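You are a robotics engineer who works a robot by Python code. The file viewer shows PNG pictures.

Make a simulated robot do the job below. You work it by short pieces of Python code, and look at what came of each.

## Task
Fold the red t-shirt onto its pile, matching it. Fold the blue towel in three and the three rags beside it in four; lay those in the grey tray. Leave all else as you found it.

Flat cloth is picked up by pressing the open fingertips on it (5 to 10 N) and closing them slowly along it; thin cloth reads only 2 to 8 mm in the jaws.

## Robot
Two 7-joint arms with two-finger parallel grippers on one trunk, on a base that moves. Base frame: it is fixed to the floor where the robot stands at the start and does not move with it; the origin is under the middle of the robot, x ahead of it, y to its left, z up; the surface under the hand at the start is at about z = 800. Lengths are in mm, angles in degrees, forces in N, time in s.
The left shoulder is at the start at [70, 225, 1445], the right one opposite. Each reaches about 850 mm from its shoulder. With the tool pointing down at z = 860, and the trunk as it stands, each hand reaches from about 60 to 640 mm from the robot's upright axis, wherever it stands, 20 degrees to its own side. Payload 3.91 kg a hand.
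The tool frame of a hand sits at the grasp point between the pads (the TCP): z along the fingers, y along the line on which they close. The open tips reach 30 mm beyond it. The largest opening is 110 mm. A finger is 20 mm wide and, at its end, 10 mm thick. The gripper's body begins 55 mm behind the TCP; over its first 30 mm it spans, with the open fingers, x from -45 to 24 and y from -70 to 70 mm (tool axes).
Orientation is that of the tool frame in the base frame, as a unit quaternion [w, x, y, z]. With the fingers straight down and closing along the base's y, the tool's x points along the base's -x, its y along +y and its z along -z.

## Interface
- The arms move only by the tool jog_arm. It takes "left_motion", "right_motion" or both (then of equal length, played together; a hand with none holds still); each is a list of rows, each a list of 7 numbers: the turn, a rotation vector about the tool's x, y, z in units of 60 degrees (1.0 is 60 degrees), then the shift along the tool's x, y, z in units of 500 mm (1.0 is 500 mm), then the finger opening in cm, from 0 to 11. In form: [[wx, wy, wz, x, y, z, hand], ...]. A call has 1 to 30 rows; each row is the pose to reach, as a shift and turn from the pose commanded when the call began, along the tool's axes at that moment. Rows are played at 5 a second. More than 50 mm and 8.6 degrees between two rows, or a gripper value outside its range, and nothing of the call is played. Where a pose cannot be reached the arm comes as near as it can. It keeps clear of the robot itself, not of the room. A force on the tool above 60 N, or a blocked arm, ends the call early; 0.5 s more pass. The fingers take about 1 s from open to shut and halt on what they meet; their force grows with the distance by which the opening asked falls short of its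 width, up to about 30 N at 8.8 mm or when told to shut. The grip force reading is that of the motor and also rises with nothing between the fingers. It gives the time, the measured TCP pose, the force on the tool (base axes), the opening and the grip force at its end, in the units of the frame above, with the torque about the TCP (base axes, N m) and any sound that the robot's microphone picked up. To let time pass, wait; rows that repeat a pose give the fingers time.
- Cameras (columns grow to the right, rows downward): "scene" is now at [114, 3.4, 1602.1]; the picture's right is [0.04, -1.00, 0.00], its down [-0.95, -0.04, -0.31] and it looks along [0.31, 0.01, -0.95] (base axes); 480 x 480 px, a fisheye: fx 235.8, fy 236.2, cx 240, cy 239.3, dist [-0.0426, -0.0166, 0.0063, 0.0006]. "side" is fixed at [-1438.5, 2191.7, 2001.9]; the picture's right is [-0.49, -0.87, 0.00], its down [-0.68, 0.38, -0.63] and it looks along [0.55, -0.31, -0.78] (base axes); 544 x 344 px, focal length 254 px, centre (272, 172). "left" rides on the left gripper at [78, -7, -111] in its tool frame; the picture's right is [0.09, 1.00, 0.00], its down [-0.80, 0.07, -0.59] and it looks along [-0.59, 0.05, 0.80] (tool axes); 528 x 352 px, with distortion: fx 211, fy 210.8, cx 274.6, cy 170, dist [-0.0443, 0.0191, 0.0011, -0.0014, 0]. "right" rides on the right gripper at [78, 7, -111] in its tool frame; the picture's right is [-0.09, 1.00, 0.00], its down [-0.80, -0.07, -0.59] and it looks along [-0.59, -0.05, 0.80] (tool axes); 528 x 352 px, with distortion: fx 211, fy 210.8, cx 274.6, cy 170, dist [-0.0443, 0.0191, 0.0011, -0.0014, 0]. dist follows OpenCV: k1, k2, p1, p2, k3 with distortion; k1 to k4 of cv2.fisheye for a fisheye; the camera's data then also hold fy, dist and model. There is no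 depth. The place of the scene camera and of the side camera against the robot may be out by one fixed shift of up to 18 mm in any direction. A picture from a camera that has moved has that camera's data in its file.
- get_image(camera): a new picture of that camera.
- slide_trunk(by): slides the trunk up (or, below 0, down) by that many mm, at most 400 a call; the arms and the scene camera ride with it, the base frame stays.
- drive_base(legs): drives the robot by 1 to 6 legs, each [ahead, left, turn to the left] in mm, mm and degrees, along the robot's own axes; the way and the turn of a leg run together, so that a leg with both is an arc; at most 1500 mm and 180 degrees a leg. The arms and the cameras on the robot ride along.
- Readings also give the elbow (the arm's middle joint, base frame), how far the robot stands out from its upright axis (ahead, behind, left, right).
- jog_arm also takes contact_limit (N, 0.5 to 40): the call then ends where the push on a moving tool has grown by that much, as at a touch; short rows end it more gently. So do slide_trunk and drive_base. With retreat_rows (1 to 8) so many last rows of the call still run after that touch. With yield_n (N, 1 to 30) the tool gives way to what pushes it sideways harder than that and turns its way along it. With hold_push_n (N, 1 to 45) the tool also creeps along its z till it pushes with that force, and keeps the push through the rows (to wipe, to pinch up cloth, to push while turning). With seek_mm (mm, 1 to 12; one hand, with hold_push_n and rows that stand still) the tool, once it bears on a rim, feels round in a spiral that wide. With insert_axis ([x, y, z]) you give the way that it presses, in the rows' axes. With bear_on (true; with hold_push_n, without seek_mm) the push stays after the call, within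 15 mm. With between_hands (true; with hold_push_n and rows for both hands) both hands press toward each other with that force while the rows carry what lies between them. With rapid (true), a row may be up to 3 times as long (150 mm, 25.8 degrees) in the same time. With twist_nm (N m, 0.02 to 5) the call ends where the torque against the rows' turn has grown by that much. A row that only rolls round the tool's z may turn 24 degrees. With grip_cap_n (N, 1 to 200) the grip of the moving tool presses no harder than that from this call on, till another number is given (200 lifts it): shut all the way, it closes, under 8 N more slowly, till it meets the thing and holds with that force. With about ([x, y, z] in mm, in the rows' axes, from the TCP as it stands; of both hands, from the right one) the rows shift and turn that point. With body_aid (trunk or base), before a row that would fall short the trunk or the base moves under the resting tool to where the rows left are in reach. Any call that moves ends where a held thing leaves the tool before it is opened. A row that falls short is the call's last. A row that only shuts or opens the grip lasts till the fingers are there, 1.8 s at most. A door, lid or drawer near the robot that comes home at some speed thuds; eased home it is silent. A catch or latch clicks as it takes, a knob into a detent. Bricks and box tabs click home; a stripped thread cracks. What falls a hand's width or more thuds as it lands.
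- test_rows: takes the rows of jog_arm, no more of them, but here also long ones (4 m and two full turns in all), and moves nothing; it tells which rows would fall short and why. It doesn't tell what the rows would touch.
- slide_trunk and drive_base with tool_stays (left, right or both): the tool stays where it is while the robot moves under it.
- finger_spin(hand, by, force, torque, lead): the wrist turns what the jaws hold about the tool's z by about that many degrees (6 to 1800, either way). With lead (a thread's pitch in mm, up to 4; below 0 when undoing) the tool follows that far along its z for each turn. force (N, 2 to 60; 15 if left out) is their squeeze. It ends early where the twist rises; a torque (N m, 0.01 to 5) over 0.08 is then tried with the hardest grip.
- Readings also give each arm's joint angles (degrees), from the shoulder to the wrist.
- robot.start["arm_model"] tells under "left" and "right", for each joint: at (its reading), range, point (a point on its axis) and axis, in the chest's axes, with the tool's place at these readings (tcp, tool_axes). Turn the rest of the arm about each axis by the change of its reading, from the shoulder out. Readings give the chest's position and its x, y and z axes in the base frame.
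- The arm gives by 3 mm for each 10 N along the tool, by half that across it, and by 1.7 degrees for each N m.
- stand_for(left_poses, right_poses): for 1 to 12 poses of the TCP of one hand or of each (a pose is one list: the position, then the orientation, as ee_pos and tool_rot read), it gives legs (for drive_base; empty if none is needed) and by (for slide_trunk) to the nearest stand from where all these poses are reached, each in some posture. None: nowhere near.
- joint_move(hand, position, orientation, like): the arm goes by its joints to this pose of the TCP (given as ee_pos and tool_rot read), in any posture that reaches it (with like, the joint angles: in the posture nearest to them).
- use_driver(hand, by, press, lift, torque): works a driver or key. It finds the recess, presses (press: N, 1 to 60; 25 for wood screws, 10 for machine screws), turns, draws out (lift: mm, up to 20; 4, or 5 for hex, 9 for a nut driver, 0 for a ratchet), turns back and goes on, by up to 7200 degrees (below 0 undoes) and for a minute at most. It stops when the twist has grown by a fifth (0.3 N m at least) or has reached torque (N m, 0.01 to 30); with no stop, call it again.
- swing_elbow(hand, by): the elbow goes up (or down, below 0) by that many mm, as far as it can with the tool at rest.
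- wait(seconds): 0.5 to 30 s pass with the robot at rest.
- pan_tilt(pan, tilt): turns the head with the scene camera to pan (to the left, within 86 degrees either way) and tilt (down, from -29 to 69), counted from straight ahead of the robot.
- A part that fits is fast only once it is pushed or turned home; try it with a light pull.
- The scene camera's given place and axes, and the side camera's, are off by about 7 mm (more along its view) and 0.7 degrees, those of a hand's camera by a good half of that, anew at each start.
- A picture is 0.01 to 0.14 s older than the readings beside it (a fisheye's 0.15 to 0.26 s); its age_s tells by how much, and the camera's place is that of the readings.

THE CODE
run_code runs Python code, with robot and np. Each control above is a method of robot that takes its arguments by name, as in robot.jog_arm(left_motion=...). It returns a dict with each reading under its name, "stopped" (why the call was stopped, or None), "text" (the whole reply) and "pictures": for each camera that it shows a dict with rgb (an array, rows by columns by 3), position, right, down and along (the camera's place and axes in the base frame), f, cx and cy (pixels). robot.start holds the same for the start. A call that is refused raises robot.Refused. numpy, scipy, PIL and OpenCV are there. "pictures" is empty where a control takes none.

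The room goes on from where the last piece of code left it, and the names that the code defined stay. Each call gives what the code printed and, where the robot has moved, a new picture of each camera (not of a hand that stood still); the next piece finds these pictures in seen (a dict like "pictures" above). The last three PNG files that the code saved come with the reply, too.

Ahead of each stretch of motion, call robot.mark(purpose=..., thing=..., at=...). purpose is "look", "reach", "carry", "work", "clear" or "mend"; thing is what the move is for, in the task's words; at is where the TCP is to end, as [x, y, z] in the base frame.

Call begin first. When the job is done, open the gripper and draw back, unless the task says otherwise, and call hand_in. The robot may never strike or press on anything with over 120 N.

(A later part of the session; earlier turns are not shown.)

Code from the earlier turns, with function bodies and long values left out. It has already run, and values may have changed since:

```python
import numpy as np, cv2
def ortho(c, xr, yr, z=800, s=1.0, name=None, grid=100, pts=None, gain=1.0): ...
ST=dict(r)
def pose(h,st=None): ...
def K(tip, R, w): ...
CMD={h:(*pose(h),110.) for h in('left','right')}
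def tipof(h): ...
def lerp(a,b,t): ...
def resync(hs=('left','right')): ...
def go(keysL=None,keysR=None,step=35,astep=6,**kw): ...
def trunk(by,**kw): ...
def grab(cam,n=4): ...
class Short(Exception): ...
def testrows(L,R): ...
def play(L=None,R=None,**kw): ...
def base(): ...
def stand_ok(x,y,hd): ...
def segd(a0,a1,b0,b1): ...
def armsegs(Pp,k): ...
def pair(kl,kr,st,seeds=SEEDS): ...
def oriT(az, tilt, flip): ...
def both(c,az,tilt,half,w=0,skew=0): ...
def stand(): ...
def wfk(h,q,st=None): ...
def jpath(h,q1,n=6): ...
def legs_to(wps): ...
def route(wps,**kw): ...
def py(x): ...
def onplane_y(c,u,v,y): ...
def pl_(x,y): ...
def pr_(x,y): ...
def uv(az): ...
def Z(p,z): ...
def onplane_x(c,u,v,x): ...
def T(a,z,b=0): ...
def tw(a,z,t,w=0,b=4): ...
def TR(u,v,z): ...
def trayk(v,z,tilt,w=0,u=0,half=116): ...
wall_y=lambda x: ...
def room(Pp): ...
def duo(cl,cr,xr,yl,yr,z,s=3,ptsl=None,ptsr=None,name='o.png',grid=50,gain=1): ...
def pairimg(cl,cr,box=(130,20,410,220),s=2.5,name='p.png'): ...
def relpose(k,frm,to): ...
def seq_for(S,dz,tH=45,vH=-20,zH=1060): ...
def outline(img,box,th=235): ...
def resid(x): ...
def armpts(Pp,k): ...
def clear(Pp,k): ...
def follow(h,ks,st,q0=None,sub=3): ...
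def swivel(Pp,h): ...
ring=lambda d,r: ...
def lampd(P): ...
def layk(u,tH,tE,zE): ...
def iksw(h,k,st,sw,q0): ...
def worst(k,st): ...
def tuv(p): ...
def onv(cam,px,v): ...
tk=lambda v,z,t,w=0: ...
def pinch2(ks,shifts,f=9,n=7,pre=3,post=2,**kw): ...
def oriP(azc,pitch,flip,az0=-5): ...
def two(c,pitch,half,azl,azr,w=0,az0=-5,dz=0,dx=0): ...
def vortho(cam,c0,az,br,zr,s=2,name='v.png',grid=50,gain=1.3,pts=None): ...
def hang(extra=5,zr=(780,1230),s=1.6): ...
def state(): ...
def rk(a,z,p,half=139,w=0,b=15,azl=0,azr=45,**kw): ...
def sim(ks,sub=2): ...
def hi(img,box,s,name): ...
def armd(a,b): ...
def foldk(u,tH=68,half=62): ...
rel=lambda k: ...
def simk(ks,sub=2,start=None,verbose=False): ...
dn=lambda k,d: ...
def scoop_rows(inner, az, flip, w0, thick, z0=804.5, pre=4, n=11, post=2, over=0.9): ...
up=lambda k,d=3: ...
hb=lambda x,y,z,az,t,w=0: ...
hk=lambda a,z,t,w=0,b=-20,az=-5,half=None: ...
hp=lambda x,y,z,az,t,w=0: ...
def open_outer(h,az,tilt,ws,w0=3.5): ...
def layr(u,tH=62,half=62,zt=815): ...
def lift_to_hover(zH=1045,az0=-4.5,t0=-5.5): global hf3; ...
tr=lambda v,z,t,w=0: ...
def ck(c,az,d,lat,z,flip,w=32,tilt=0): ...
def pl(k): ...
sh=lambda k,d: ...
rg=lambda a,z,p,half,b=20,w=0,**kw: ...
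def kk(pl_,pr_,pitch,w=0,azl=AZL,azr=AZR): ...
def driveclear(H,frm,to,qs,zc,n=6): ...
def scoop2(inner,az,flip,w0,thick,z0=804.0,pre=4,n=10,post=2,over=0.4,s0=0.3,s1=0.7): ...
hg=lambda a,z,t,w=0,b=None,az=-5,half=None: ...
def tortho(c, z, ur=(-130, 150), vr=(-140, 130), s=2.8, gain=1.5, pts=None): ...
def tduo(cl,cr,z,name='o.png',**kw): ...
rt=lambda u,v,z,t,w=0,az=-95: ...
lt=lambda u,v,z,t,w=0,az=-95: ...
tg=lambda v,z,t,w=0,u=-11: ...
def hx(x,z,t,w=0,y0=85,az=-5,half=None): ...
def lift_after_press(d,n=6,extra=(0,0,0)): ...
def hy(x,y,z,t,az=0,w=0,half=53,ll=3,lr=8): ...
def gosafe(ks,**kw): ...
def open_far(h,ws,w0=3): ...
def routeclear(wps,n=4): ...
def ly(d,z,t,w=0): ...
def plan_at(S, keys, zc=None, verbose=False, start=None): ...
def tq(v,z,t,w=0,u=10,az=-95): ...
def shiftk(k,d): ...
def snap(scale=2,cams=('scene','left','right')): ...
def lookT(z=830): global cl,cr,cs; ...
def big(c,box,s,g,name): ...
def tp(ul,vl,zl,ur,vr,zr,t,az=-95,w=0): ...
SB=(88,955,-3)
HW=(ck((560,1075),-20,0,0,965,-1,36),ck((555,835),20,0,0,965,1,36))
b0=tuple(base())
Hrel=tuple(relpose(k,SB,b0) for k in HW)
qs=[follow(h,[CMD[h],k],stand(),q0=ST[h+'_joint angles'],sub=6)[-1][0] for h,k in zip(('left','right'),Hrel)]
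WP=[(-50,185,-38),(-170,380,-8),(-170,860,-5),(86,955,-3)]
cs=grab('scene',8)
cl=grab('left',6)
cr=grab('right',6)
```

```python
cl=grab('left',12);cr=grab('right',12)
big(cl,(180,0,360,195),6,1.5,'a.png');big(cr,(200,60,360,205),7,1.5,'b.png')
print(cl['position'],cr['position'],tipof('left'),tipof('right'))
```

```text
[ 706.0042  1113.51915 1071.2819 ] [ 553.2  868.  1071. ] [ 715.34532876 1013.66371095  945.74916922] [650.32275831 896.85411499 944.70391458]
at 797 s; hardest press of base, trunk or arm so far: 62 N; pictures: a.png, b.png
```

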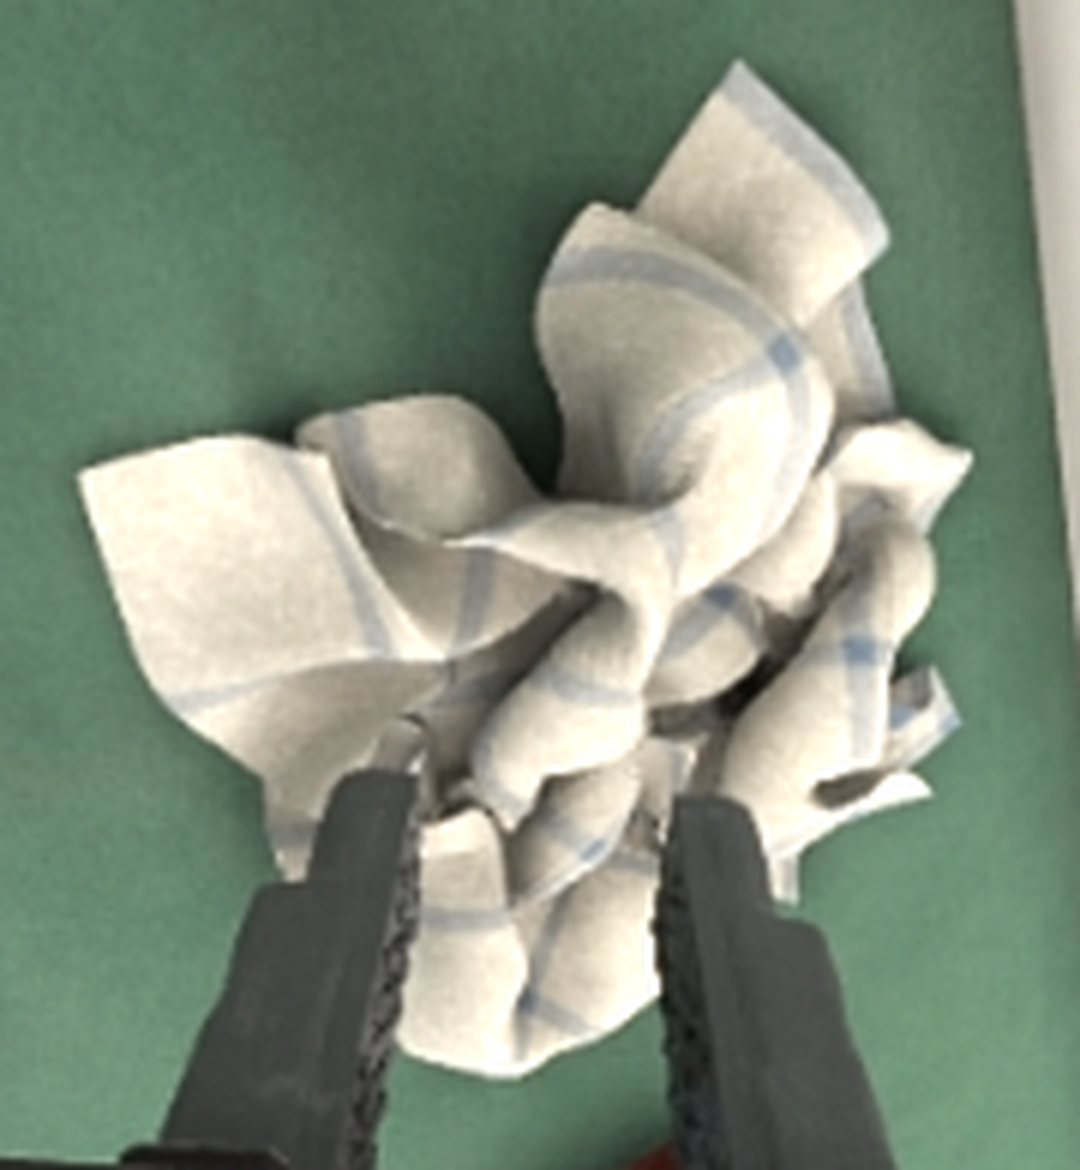

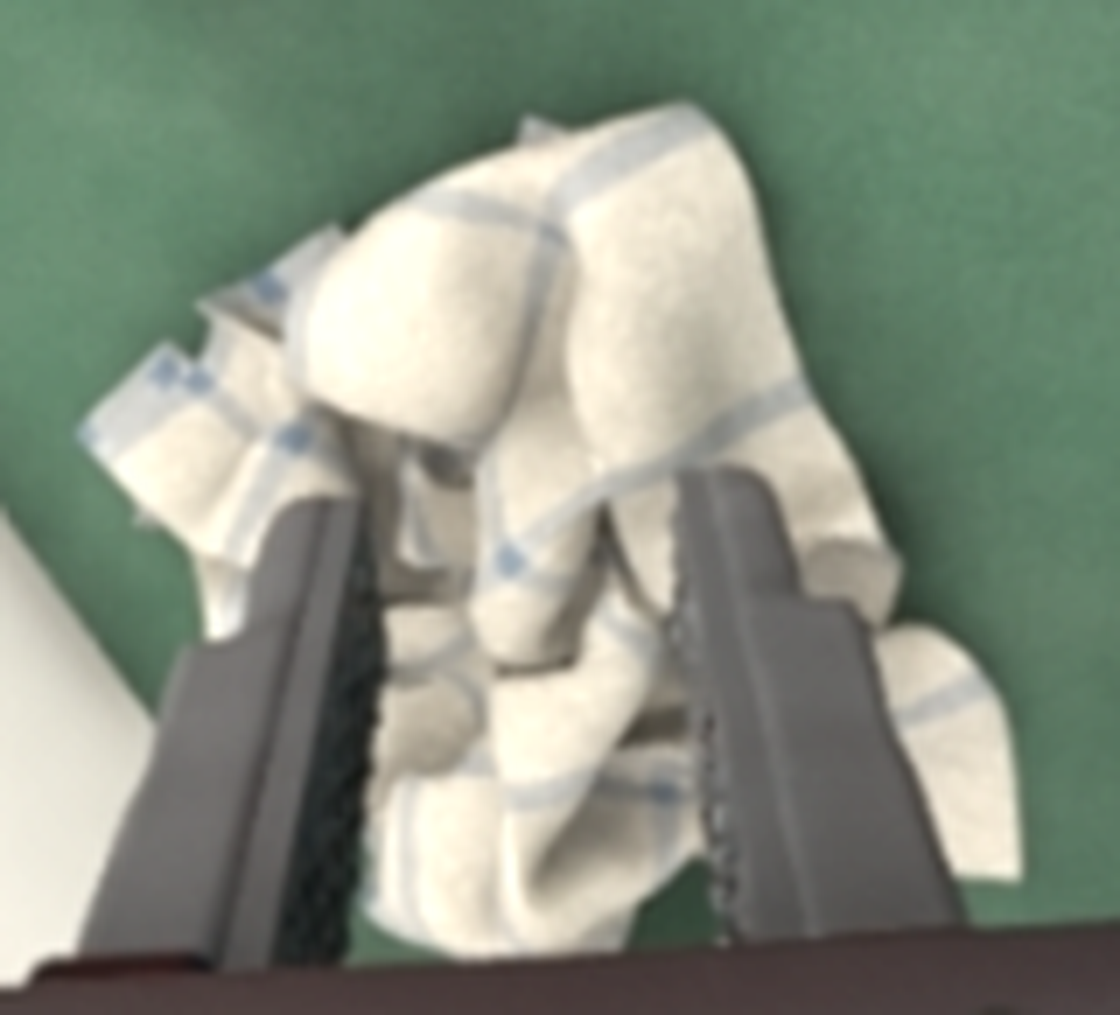

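```python
cW=np.array([694.5,1042.]);azW=-59
fd,_=uv(-68);pc=cW+fd[:2]*29
GL=K((pc[0],pc[1],804.5),oriT(azW,0,-1),35)
HL=up(GL,60);HR=ck((545,905),15,0,0,900,1,36)
DL=K((570,1280,830),oriT(-22,0,-1),0)
GR=ck((610,990),45,0,0,804.5,1,35)
print(pc)
for zc in (1300,1270,1240):
    print(zc);plan_at(tuple(base()),[(HL,HR),(GL,HR),(DL,HR),(DL,GR)],zc=zc,verbose=(zc==1270))
```

```text
[ 705.36359121 1015.11166822]
1300
left err [0, 0, 0, 0] clear [1449. 1615.  249.] q4 [32, 24, 79, 79]
right err [0, 0, 0, 0] clear [1023. 1237.  140.] q4 [82, 82, 82, 29]
arms 133
1270
left err [0, 0, 0, 0] clear [1449. 1615.  264.] q4 [33, 30, 90, 90]
     [ 55.  -3.  -8.  34. -76. -85. -63.] [ 419. 1136. 1116.] [1449. 1615.  264.]
     [ 53.  -1. -18.  30. -60. -74. -75.] [ 412. 1143. 1104.] [1455. 1615.  293.]
     [  18.   -6.   38.   90.  -55. -109.  -91.] [ 271. 1144.  991.] [1462. 1716.  310.]
     [  18.   -6.   38.   90.  -55. -109.  -91.] [ 271. 1144.  991.] [1462. 1716.  310.]
right err [0, 0, 0, 0] clear [1022. 1235.  139.] q4 [86, 86, 86, 38]
     [  87.   14. -100.   86.  -79.   -2.   54.] [ 432.  649. 1250.] [1022. 1235.  139.]
     [  87.   14. -100.   86.  -79.   -2.   54.] [ 432.  649. 1250.] [1022. 1235.  139.]
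     [  87.   14. -100.   86.  -79.   -2.   54.] [ 432.  649. 1250.] [1022. 1235.  139.]
     [  78.  -15. -115.   39.  -67.    9.   11.] [ 421.  801. 1204.] [1045. 1291.  190.]
arms 133
1240
left err [0, 0, 0, 0] clear [1449. 1615.  274.] q4 [39, 36, 97, 97]
right err [0, 0, 0, 0] clear [1021. 1234.  140.] q4 [88, 88, 88, 45]
arms 133
at 797 s; hardest press of base, trunk or arm so far: 62 N; pictures: none, as the robot has not moved
```

```python
ks=[(up(HL,92),up(HR,92))]
simk(ks)
robot.mark(purpose='reach',thing='white rag',at=[float(x) for x in GL[0]])
gosafe(ks)
trunk(-92);print(ST['chest position'],tipof('left'),tipof('right'),ST['right_elbow'],ST['left_joint angles'],ST['right_joint angles'])
cs=grab('scene',8);cl=grab('left',8);cr=grab('right',8)
def padpts(k,w=None):
    p,R,w0=k;w=w0 if w is None else w;t=p+R[:,2]*30
    return [t+R[:,1]*s*(w/2+d)+R[:,0]*x for s in(-1,1) for d in(0,10) for x in(-10,10)]
duo(cl,cr,(640,800),(940,1080),(940,1080),804,s=4.6,name='a.png',grid=20,ptsl=padpts(GL),ptsr=padpts(GL))
ortho(cs,(560,930),(760,1140),z=805,s=2.4,name='b.png',grid=50);None
```

```text
every row is in reach
left err 0.1 clear [1445. 1615.  172.] q4 33 end [ 55.  -3.  -8.  34. -76. -85. -64.] [ 419. 1136. 1209.]
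right err 0.1 clear [1037. 1235.   76.] q4 63 end [  86.   14. -100.   86.  -79.   -3.   54.] [ 432.  649. 1343.]
arms 133
stopped None
[84.0, 946.0, 1272.0] [ 704.45820453 1015.12618333  866.10011993] [544.58414255 904.41104296 900.90012003] [430.0, 656.0, 1289.0] [50.6, -5.4, -0.2, 40.5, -70.9, -93.3, -70.9] [94.6, 12.6, -110.1, 89.0, -70.8, 4.5, 58.6]
at 802 s; hardest press of base, trunk or arm so far: 62 N; pictures: scene, right, left, side, a.png, b.png
```

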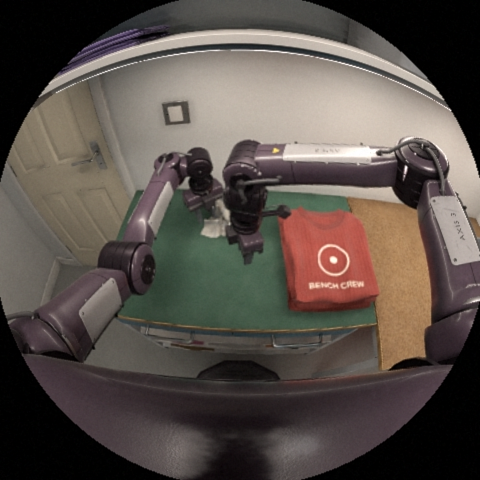

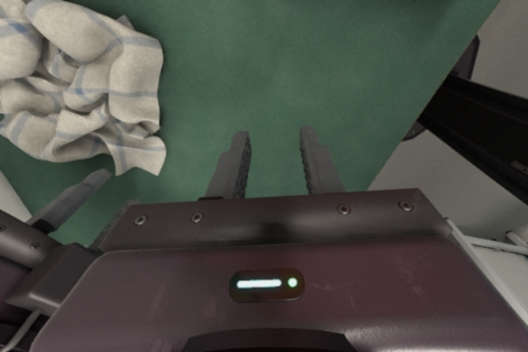

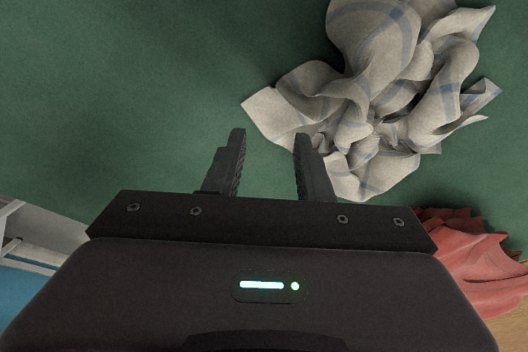

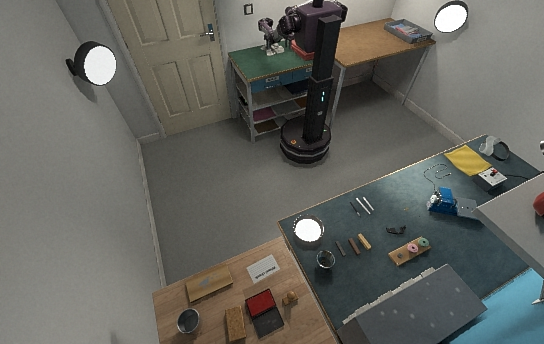

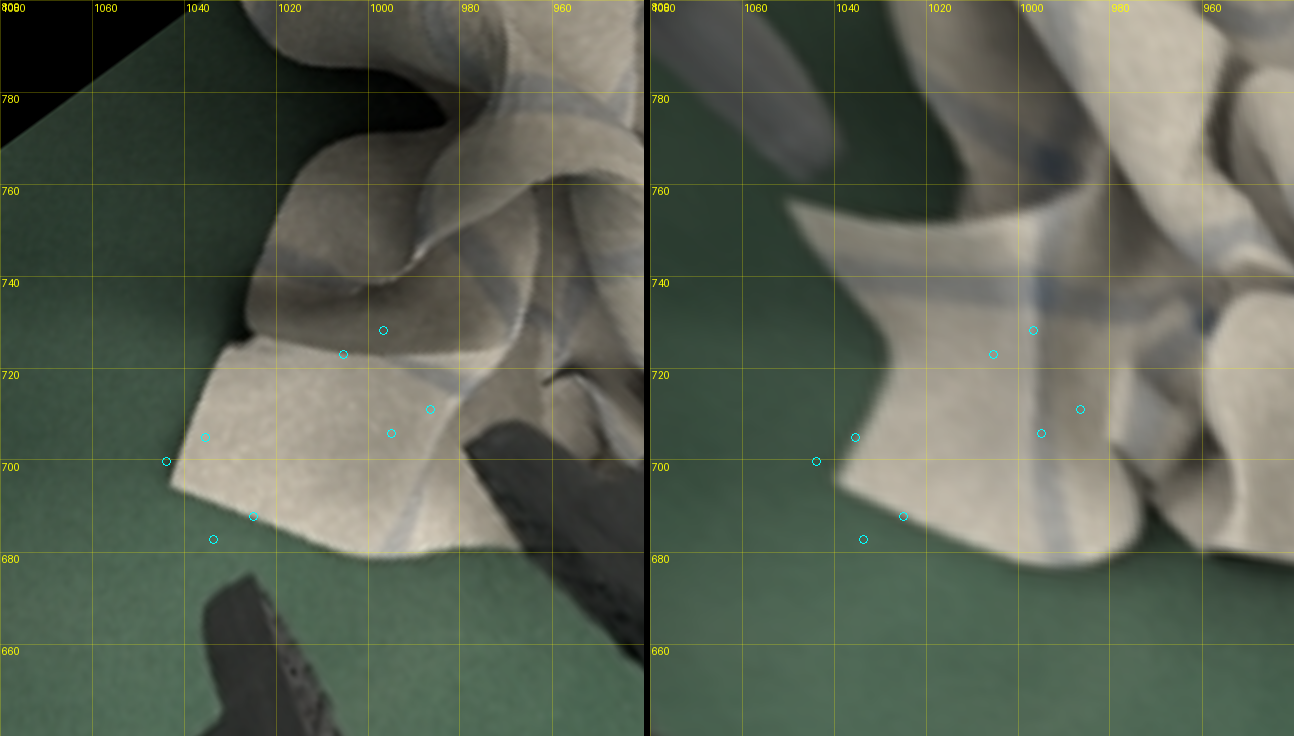

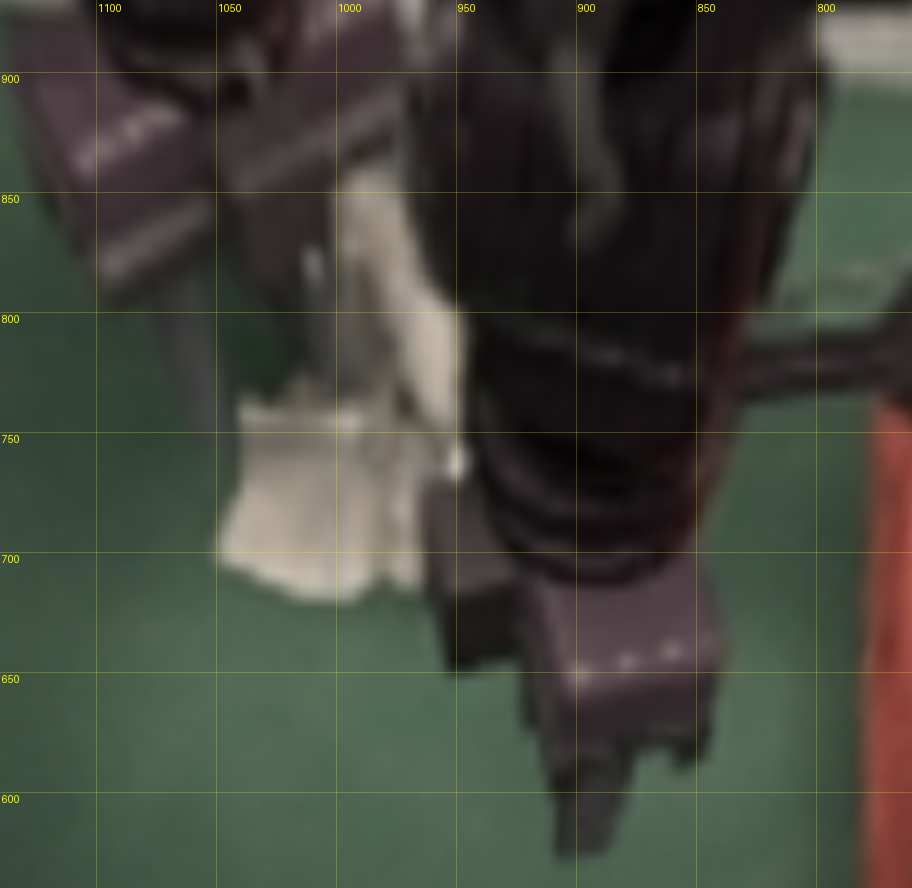

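```python
azW=-74;fd,_=uv(azW);o=np.array([698.3,1030.8]);w0=34;pc=o+fd[:2]*w0/2
GL=K((pc[0],pc[1],804.5),oriT(azW,0,-1),w0);print(pc)
print(testrows([up(GL,25),GL],None))
r=go([up(GL,25),up(GL,3)],None,step=20);print(r['stopped'],ST['left_ft_force'],tipof('left'))
cl=grab('left',8);cr=grab('right',8)
duo(cl,cr,(650,770),(950,1070),(950,1070),802,s=5.4,name='a.png',grid=20,ptsl=padpts(GL),ptsr=padpts(GL))
big(cl,(170,40,380,215),5,1.5,'b.png')
```

```text
[ 702.98583505 1014.45855117]
every row is in reach
None [0.2, 0.0, -0.4] [ 703.46177638 1014.44376119  806.40078066]
at 805 s; hardest press of base, trunk or arm so far: 62 N; pictures: scene, left, side, a.png, b.png
```

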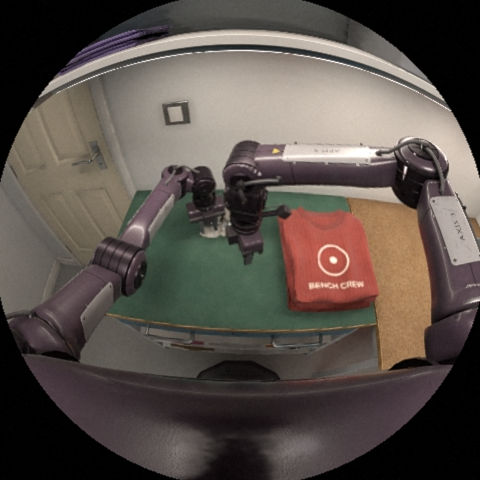

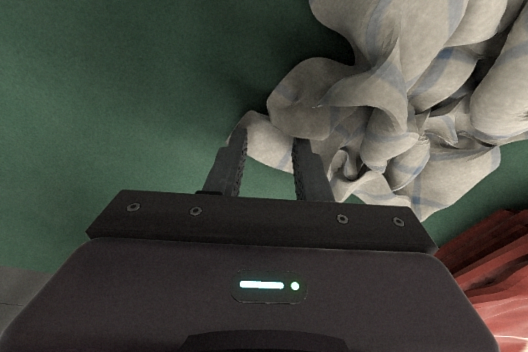

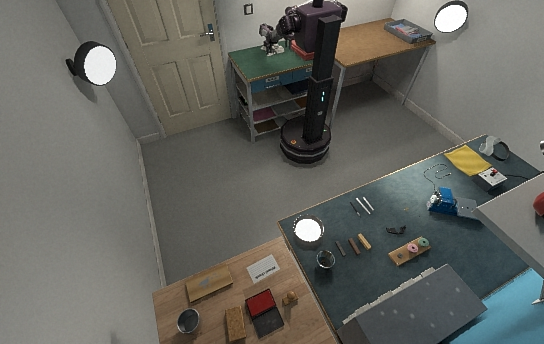

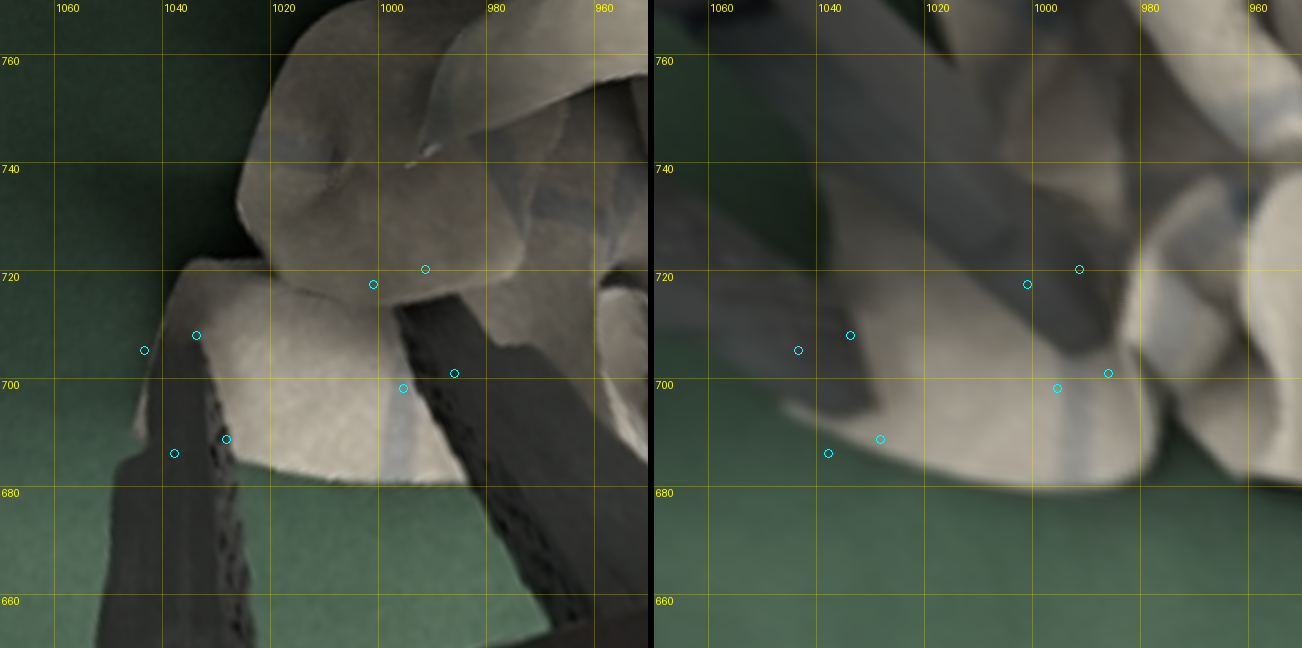

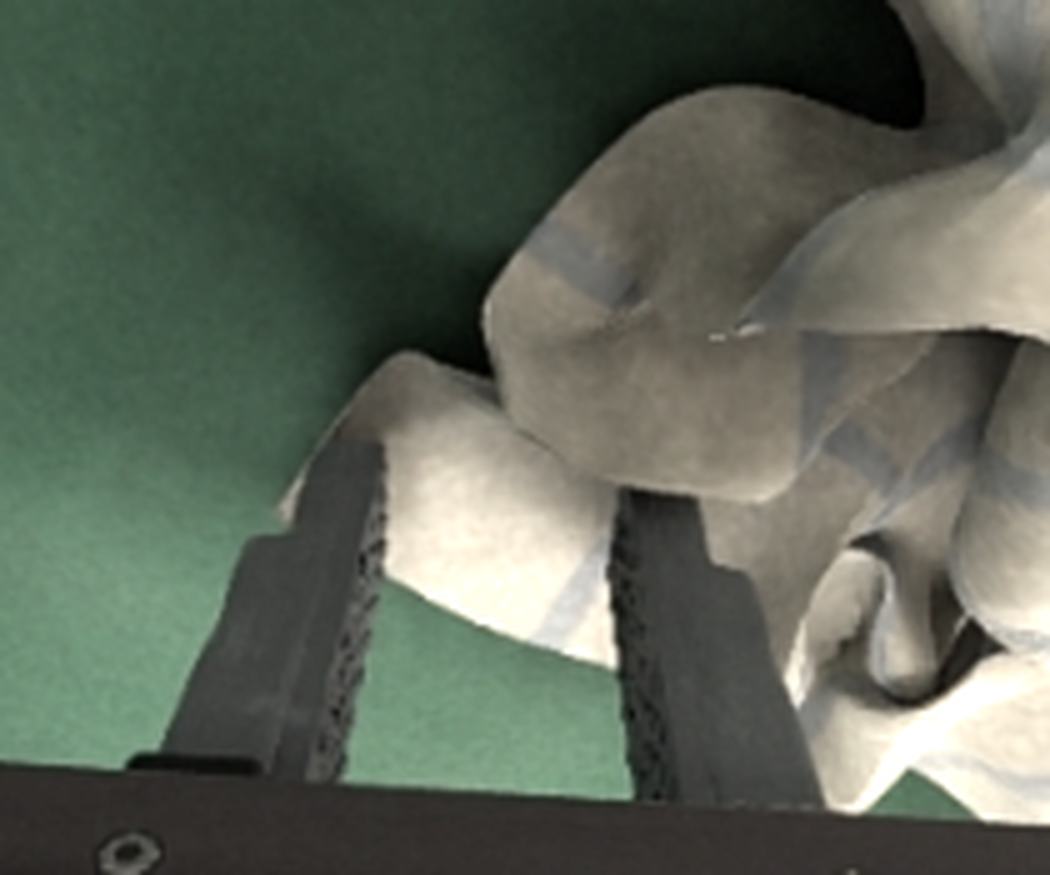

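```python
robot.mark(purpose='work',thing='white rag',at=[float(x) for x in GL[0]])
r=pinch2({'left':GL},{'left':(0,0,0)},f=9,n=8,pre=4)
print(r['stopped'],ST['left_width'],ST['left_ft_force'],tipof('left'),ST['left_grasp_force'])
cl=grab('left',8);cr=grab('right',8)
big(cl,(170,40,380,215),5,1.5,'b.png');big(cr,(40,100,220,230),6,1.5,'a.png')
```

```text
None 0.0 [1.4, 2.1, 7.9] [ 704.53763421 1014.93285155  801.60095917] 14.8
at 809 s; hardest press of base, trunk or arm so far: 62 N; pictures: scene, left, side, b.png, a.png
```

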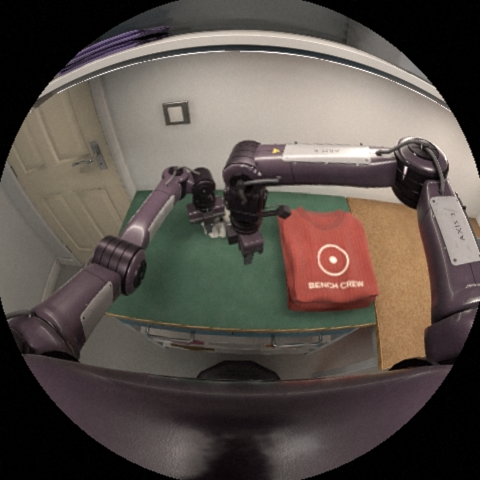

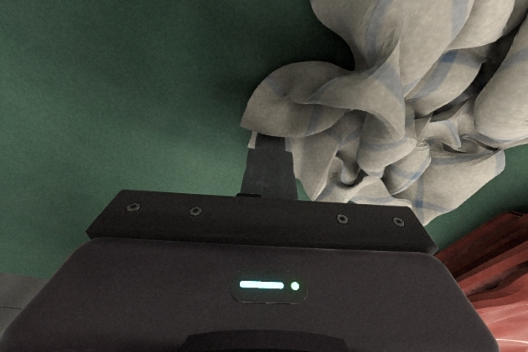

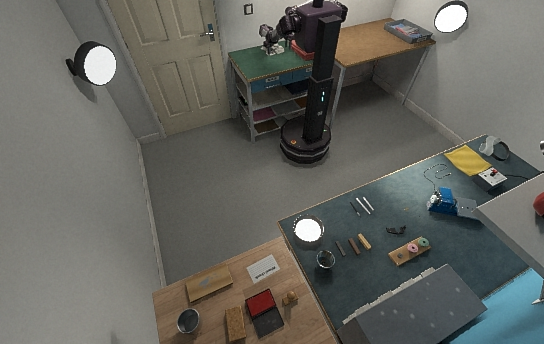

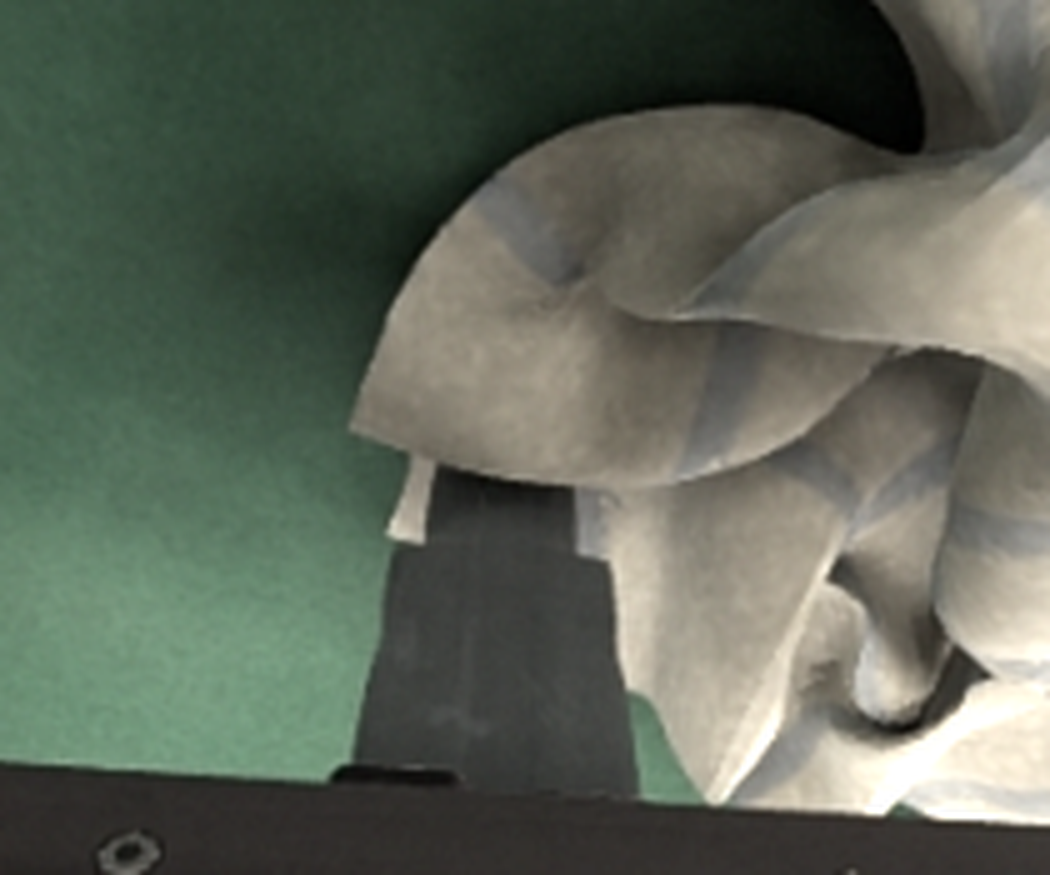

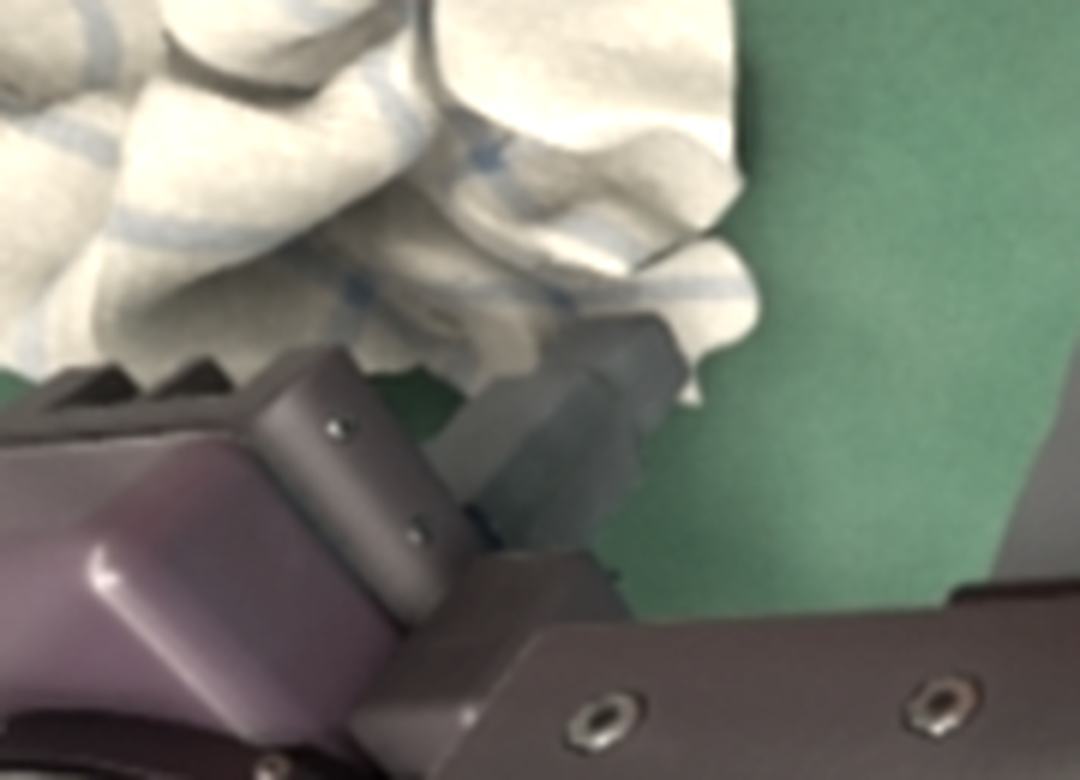

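```python
robot.mark(purpose='mend',thing='white rag',at=[700,1020,870])
CMD['left']=dn(CMD['left'],5)
k=K((698,1018,822),GL[1],0);k2=K((694,1022,850),GL[1],40)
try: go([k,k2],None,step=20)
except Short as e: print(e);resync()
print(tipof('left'),ST['left_width'])
cl=grab('left',8);cr=grab('right',8)
duo(cl,cr,(650,790),(930,1070),(930,1070),803,s=4.8,name='a.png',grid=20)
big(cl,(170,30,400,215),5,1.5,'b.png')
```

```text
[ 693.18974966 1021.82358056  850.50029992] 40.0
at 811 s; hardest press of base, trunk or arm so far: 62 N; pictures: scene, left, side, a.png, b.png
```

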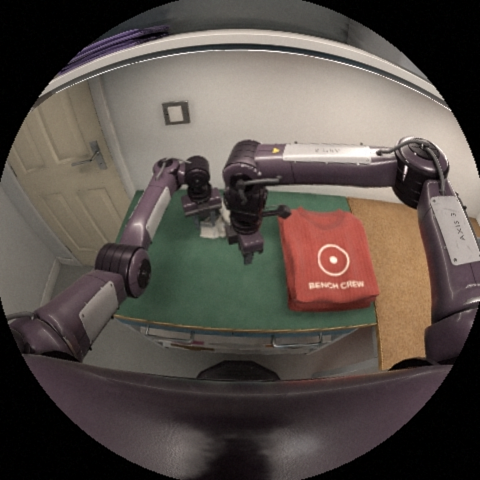

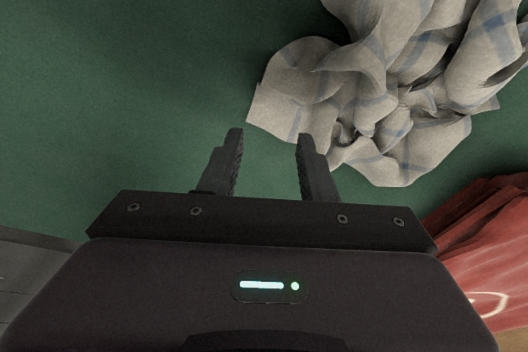

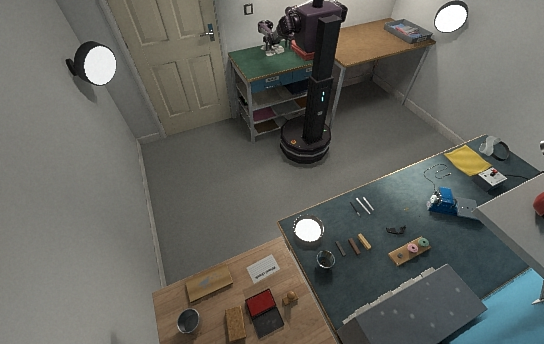

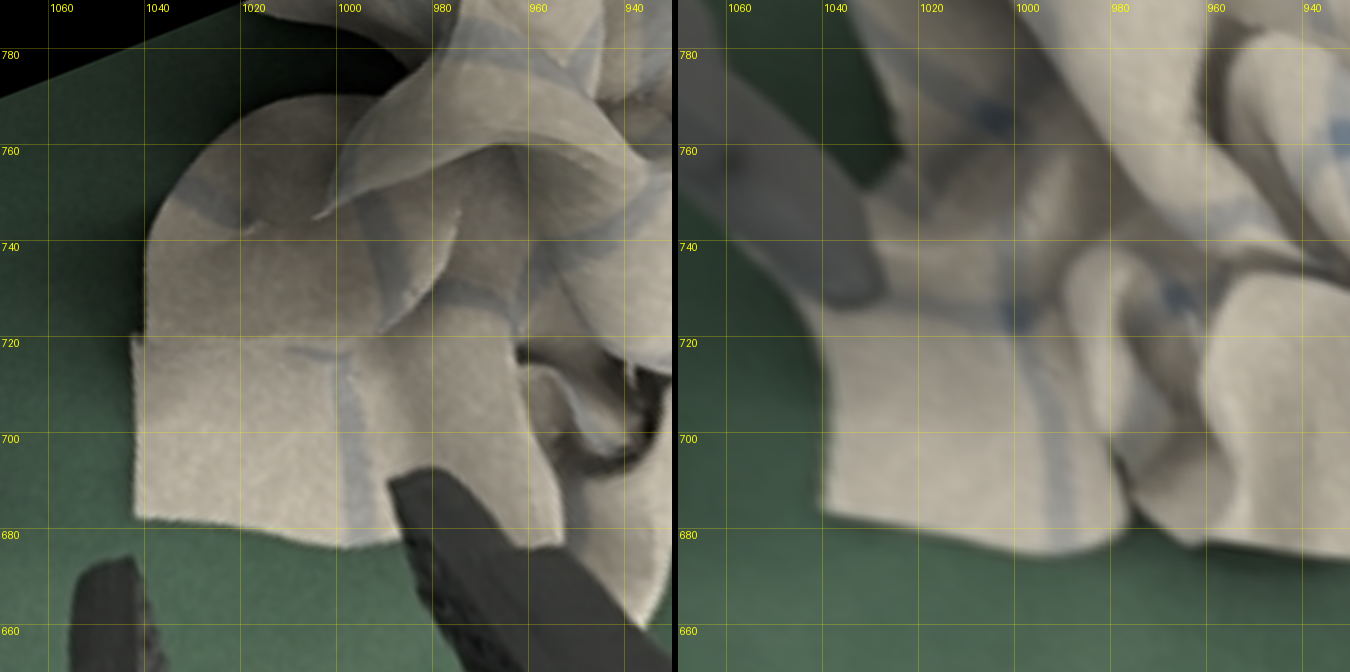

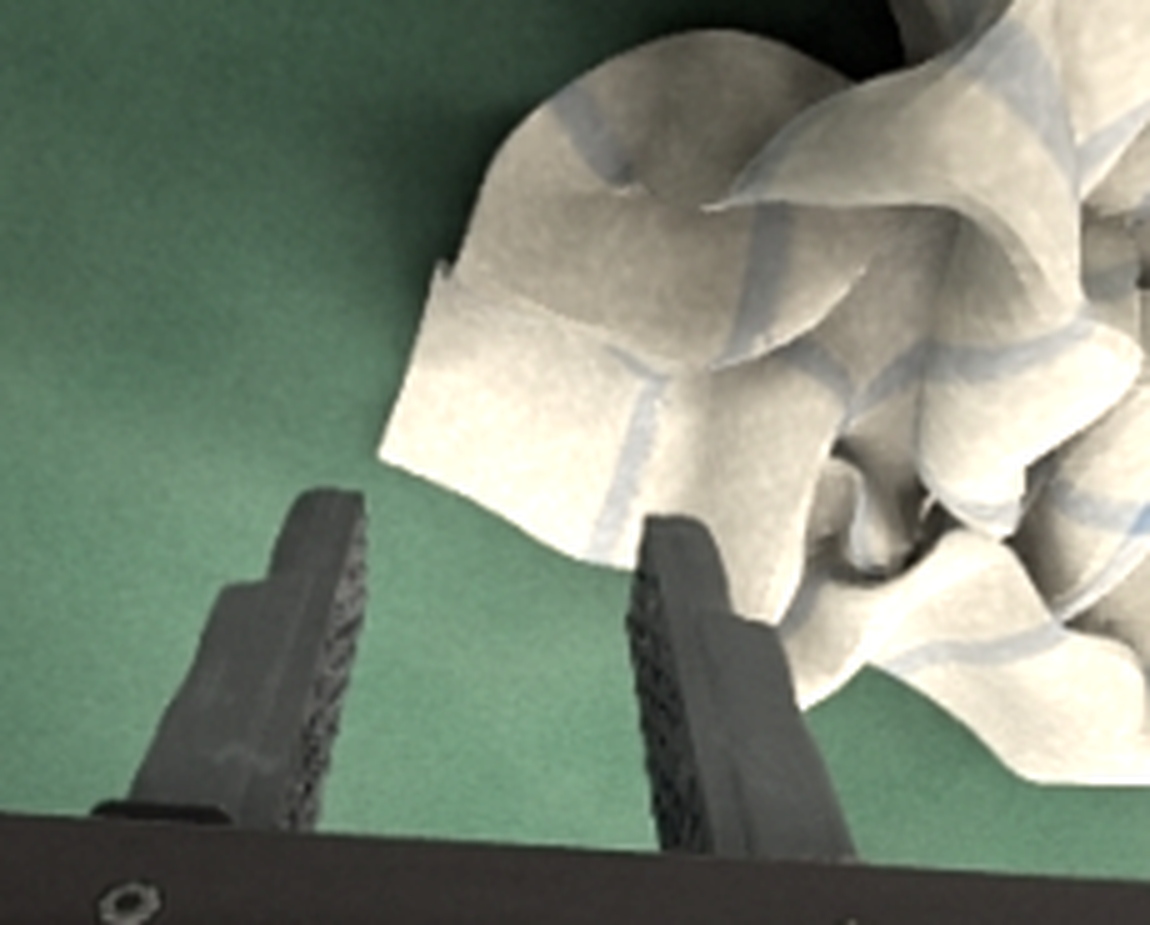

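```python
PA=K((697,1017,804.5),oriT(-85,0,-1),18)
robot.mark(purpose='work',thing='white rag',at=[590,1285,832])
r=go([up(PA,18),up(PA,1)],None,step=22)
PB=K((640,1100,804.5),oriT(-80,0,-1),18)
CMD0=CMD['left']
rows=[PA]*4+[lerp(PA,PB,t) for t in (0.06,0.2,0.4,0.6,0.8,0.94,1)]
print(testrows(rows,None))
r=play(rows,None,hold_push_n=7);print(r['stopped'],ST['left_ft_force'],tipof('left'))
cs=grab('scene',8);cl=grab('left',8);cr=grab('right',8)
duo(cl,cr,(560,900),(820,1160),(820,1160),803,s=2.0,name='a.png',grid=50)
```

```text
every row is in reach
None [2.9, -4.3, 6.6] [ 641.76515231 1098.44564641  801.50011999]
at 815 s; hardest press of base, trunk or arm so far: 62 N; pictures: scene, left, side, a.png
```

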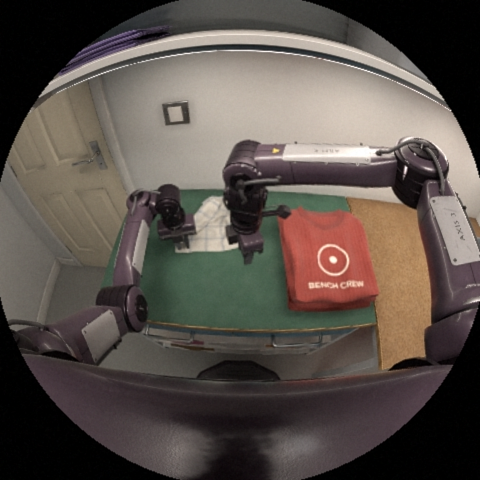

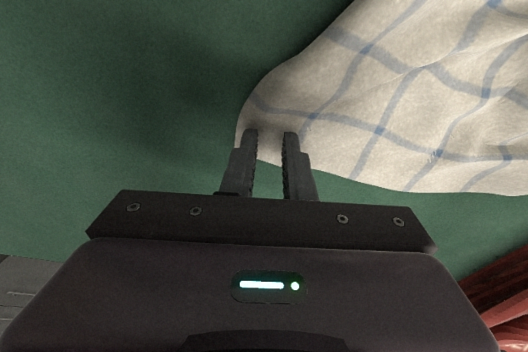

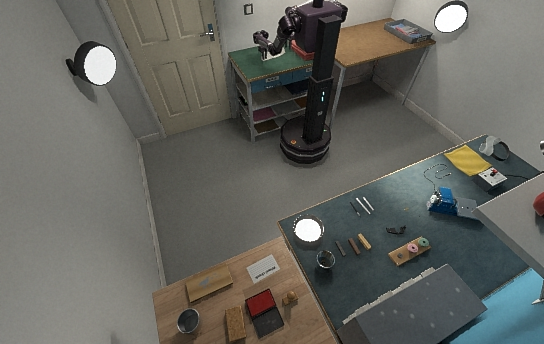

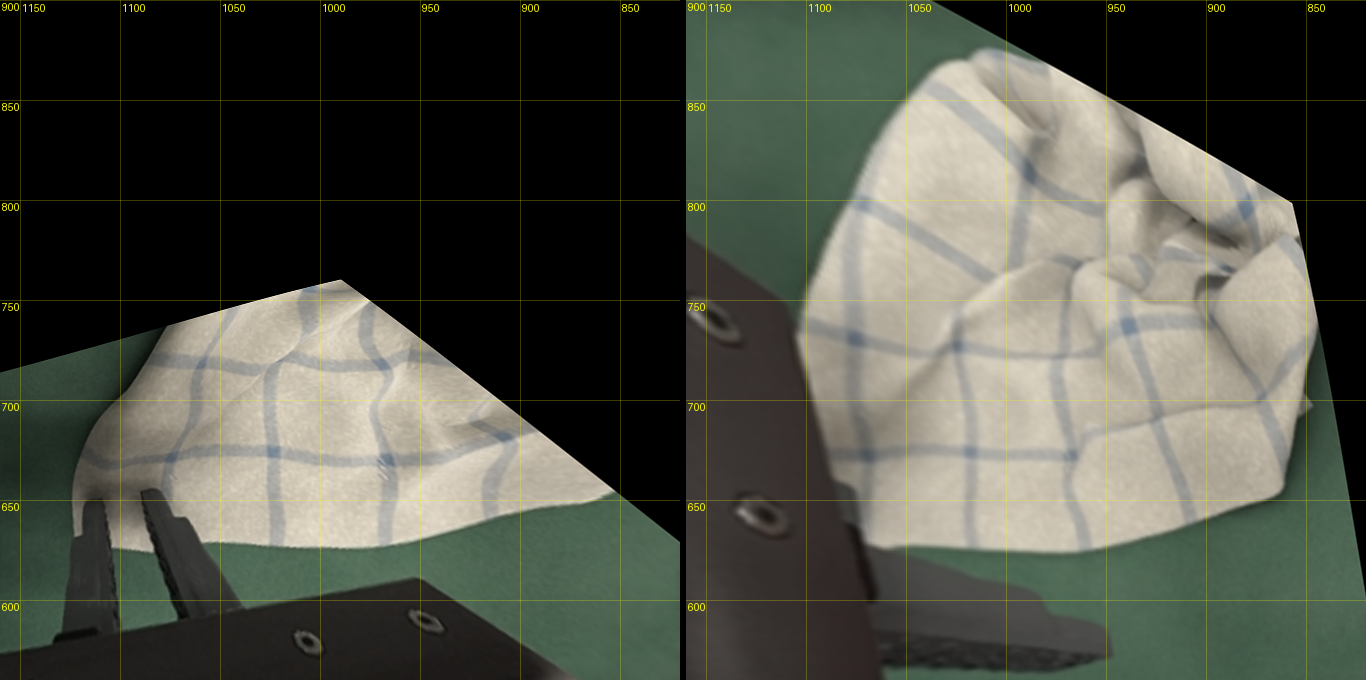

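```python
PB=CMD['left'];print(PB[0],pose('left')[0])
PC=(PB[0]+np.array([-32,160,0]),oriT(-72,0,-1),18)
rows=[lerp(PB,PC,t) for t in (0.04,0.13,0.26,0.39,0.52,0.65,0.78,0.89,0.97,1)]
print(testrows(rows,None))
r=play(rows,None,hold_push_n=7);print(r['stopped'],ST['left_ft_force'],tipof('left'))
cs=grab('scene',8);cl=grab('left',8);cr=grab('right',8)
duo(cs,cr,(540,900),(860,1320),(860,1100),803,s=2.0,name='a.png',grid=50)
```

```text
[ 641.7 1098.5  831.5] [ 641.7 1098.5  831.5]
every row is in reach
None [0.0, -2.9, 7.1] [ 608.47235314 1259.40332805  801.60101949]
at 817 s; hardest press of base, trunk or arm so far: 62 N; pictures: scene, left, side, a.png
```

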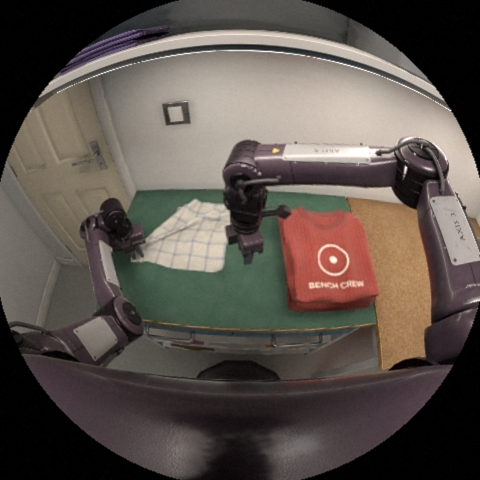

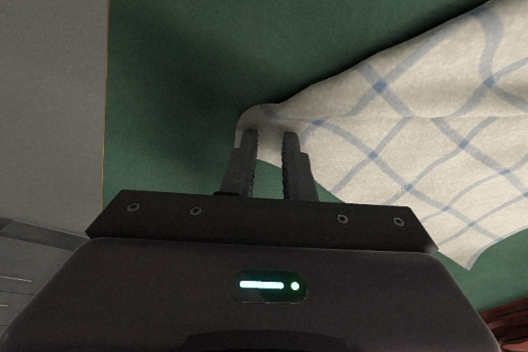

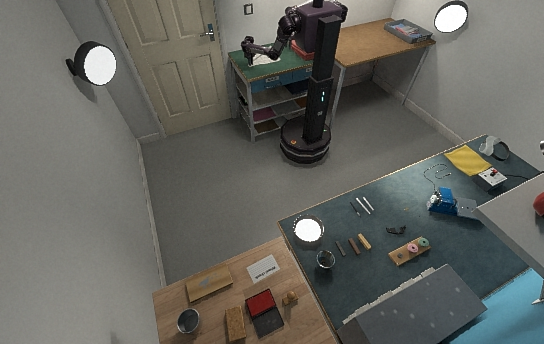

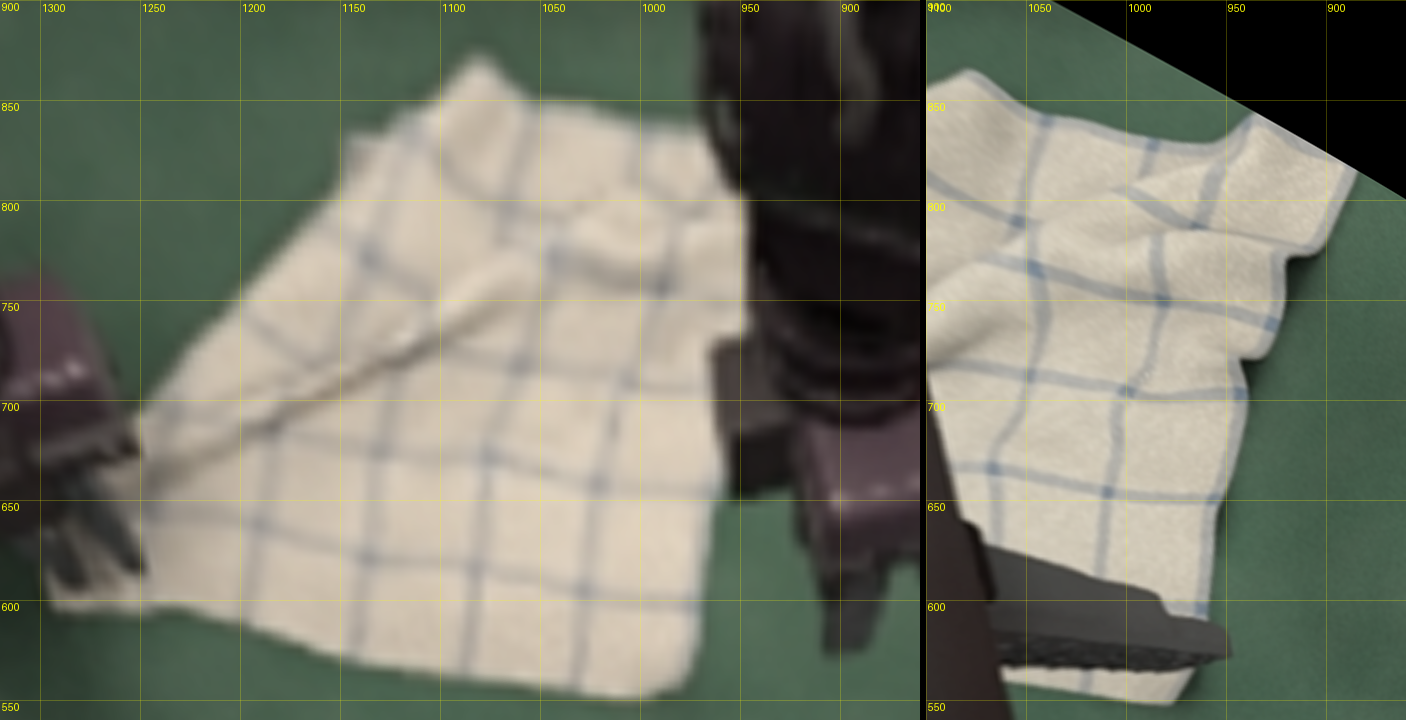

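```python
CMD['left']=dn(CMD['left'],4)
kL0=(CMD['left'][0]+[0,0,22],CMD['left'][1],18)
HL=ck((603,1262),-6,0,0,850,-1,44);HR=ck((562,990),-8,0,0,850,1,44)
ks=[(kL0,lerp(CMD['right'],HR,0.15)),(HL,HR)]
simk(ks,verbose=True)
```

```text
every row is in reach
left err 0.3 clear [1470. 1724.  288.] q4 67 end [  23.   -4.   33.   85.  -51. -110.  -74.] [ 292. 1150. 1002.]
     [  26.    3.   33.   68.  -79. -102. -111.] [ 311. 1184. 1012.] [1491. 1741.  340.]
     [  29.   -2.   40.   72.  -79. -110. -116.] [ 319. 1159. 1016.] [1482. 1736.  318.]
     [  23.   -4.   33.   85.  -51. -110.  -74.] [ 292. 1150. 1002.] [1470. 1724.  288.]
right err 0.1 clear [1035. 1244.  111.] q4 63 end [  85.   -6. -110.   64.  -70.    4.   77.] [ 434.  752. 1239.]
     [  94.   12. -110.   88.  -71.    5.   58.] [ 432.  657. 1288.] [1035. 1244.  111.]
     [  93.   10. -110.   85.  -71.    5.   61.] [ 434.  670. 1280.] [1040. 1257.  115.]
     [  85.   -6. -110.   64.  -70.    4.   77.] [ 434.  752. 1239.] [1044. 1290.  152.]
arms 272
at 817 s; hardest press of base, trunk or arm so far: 62 N; pictures: scene, side
```

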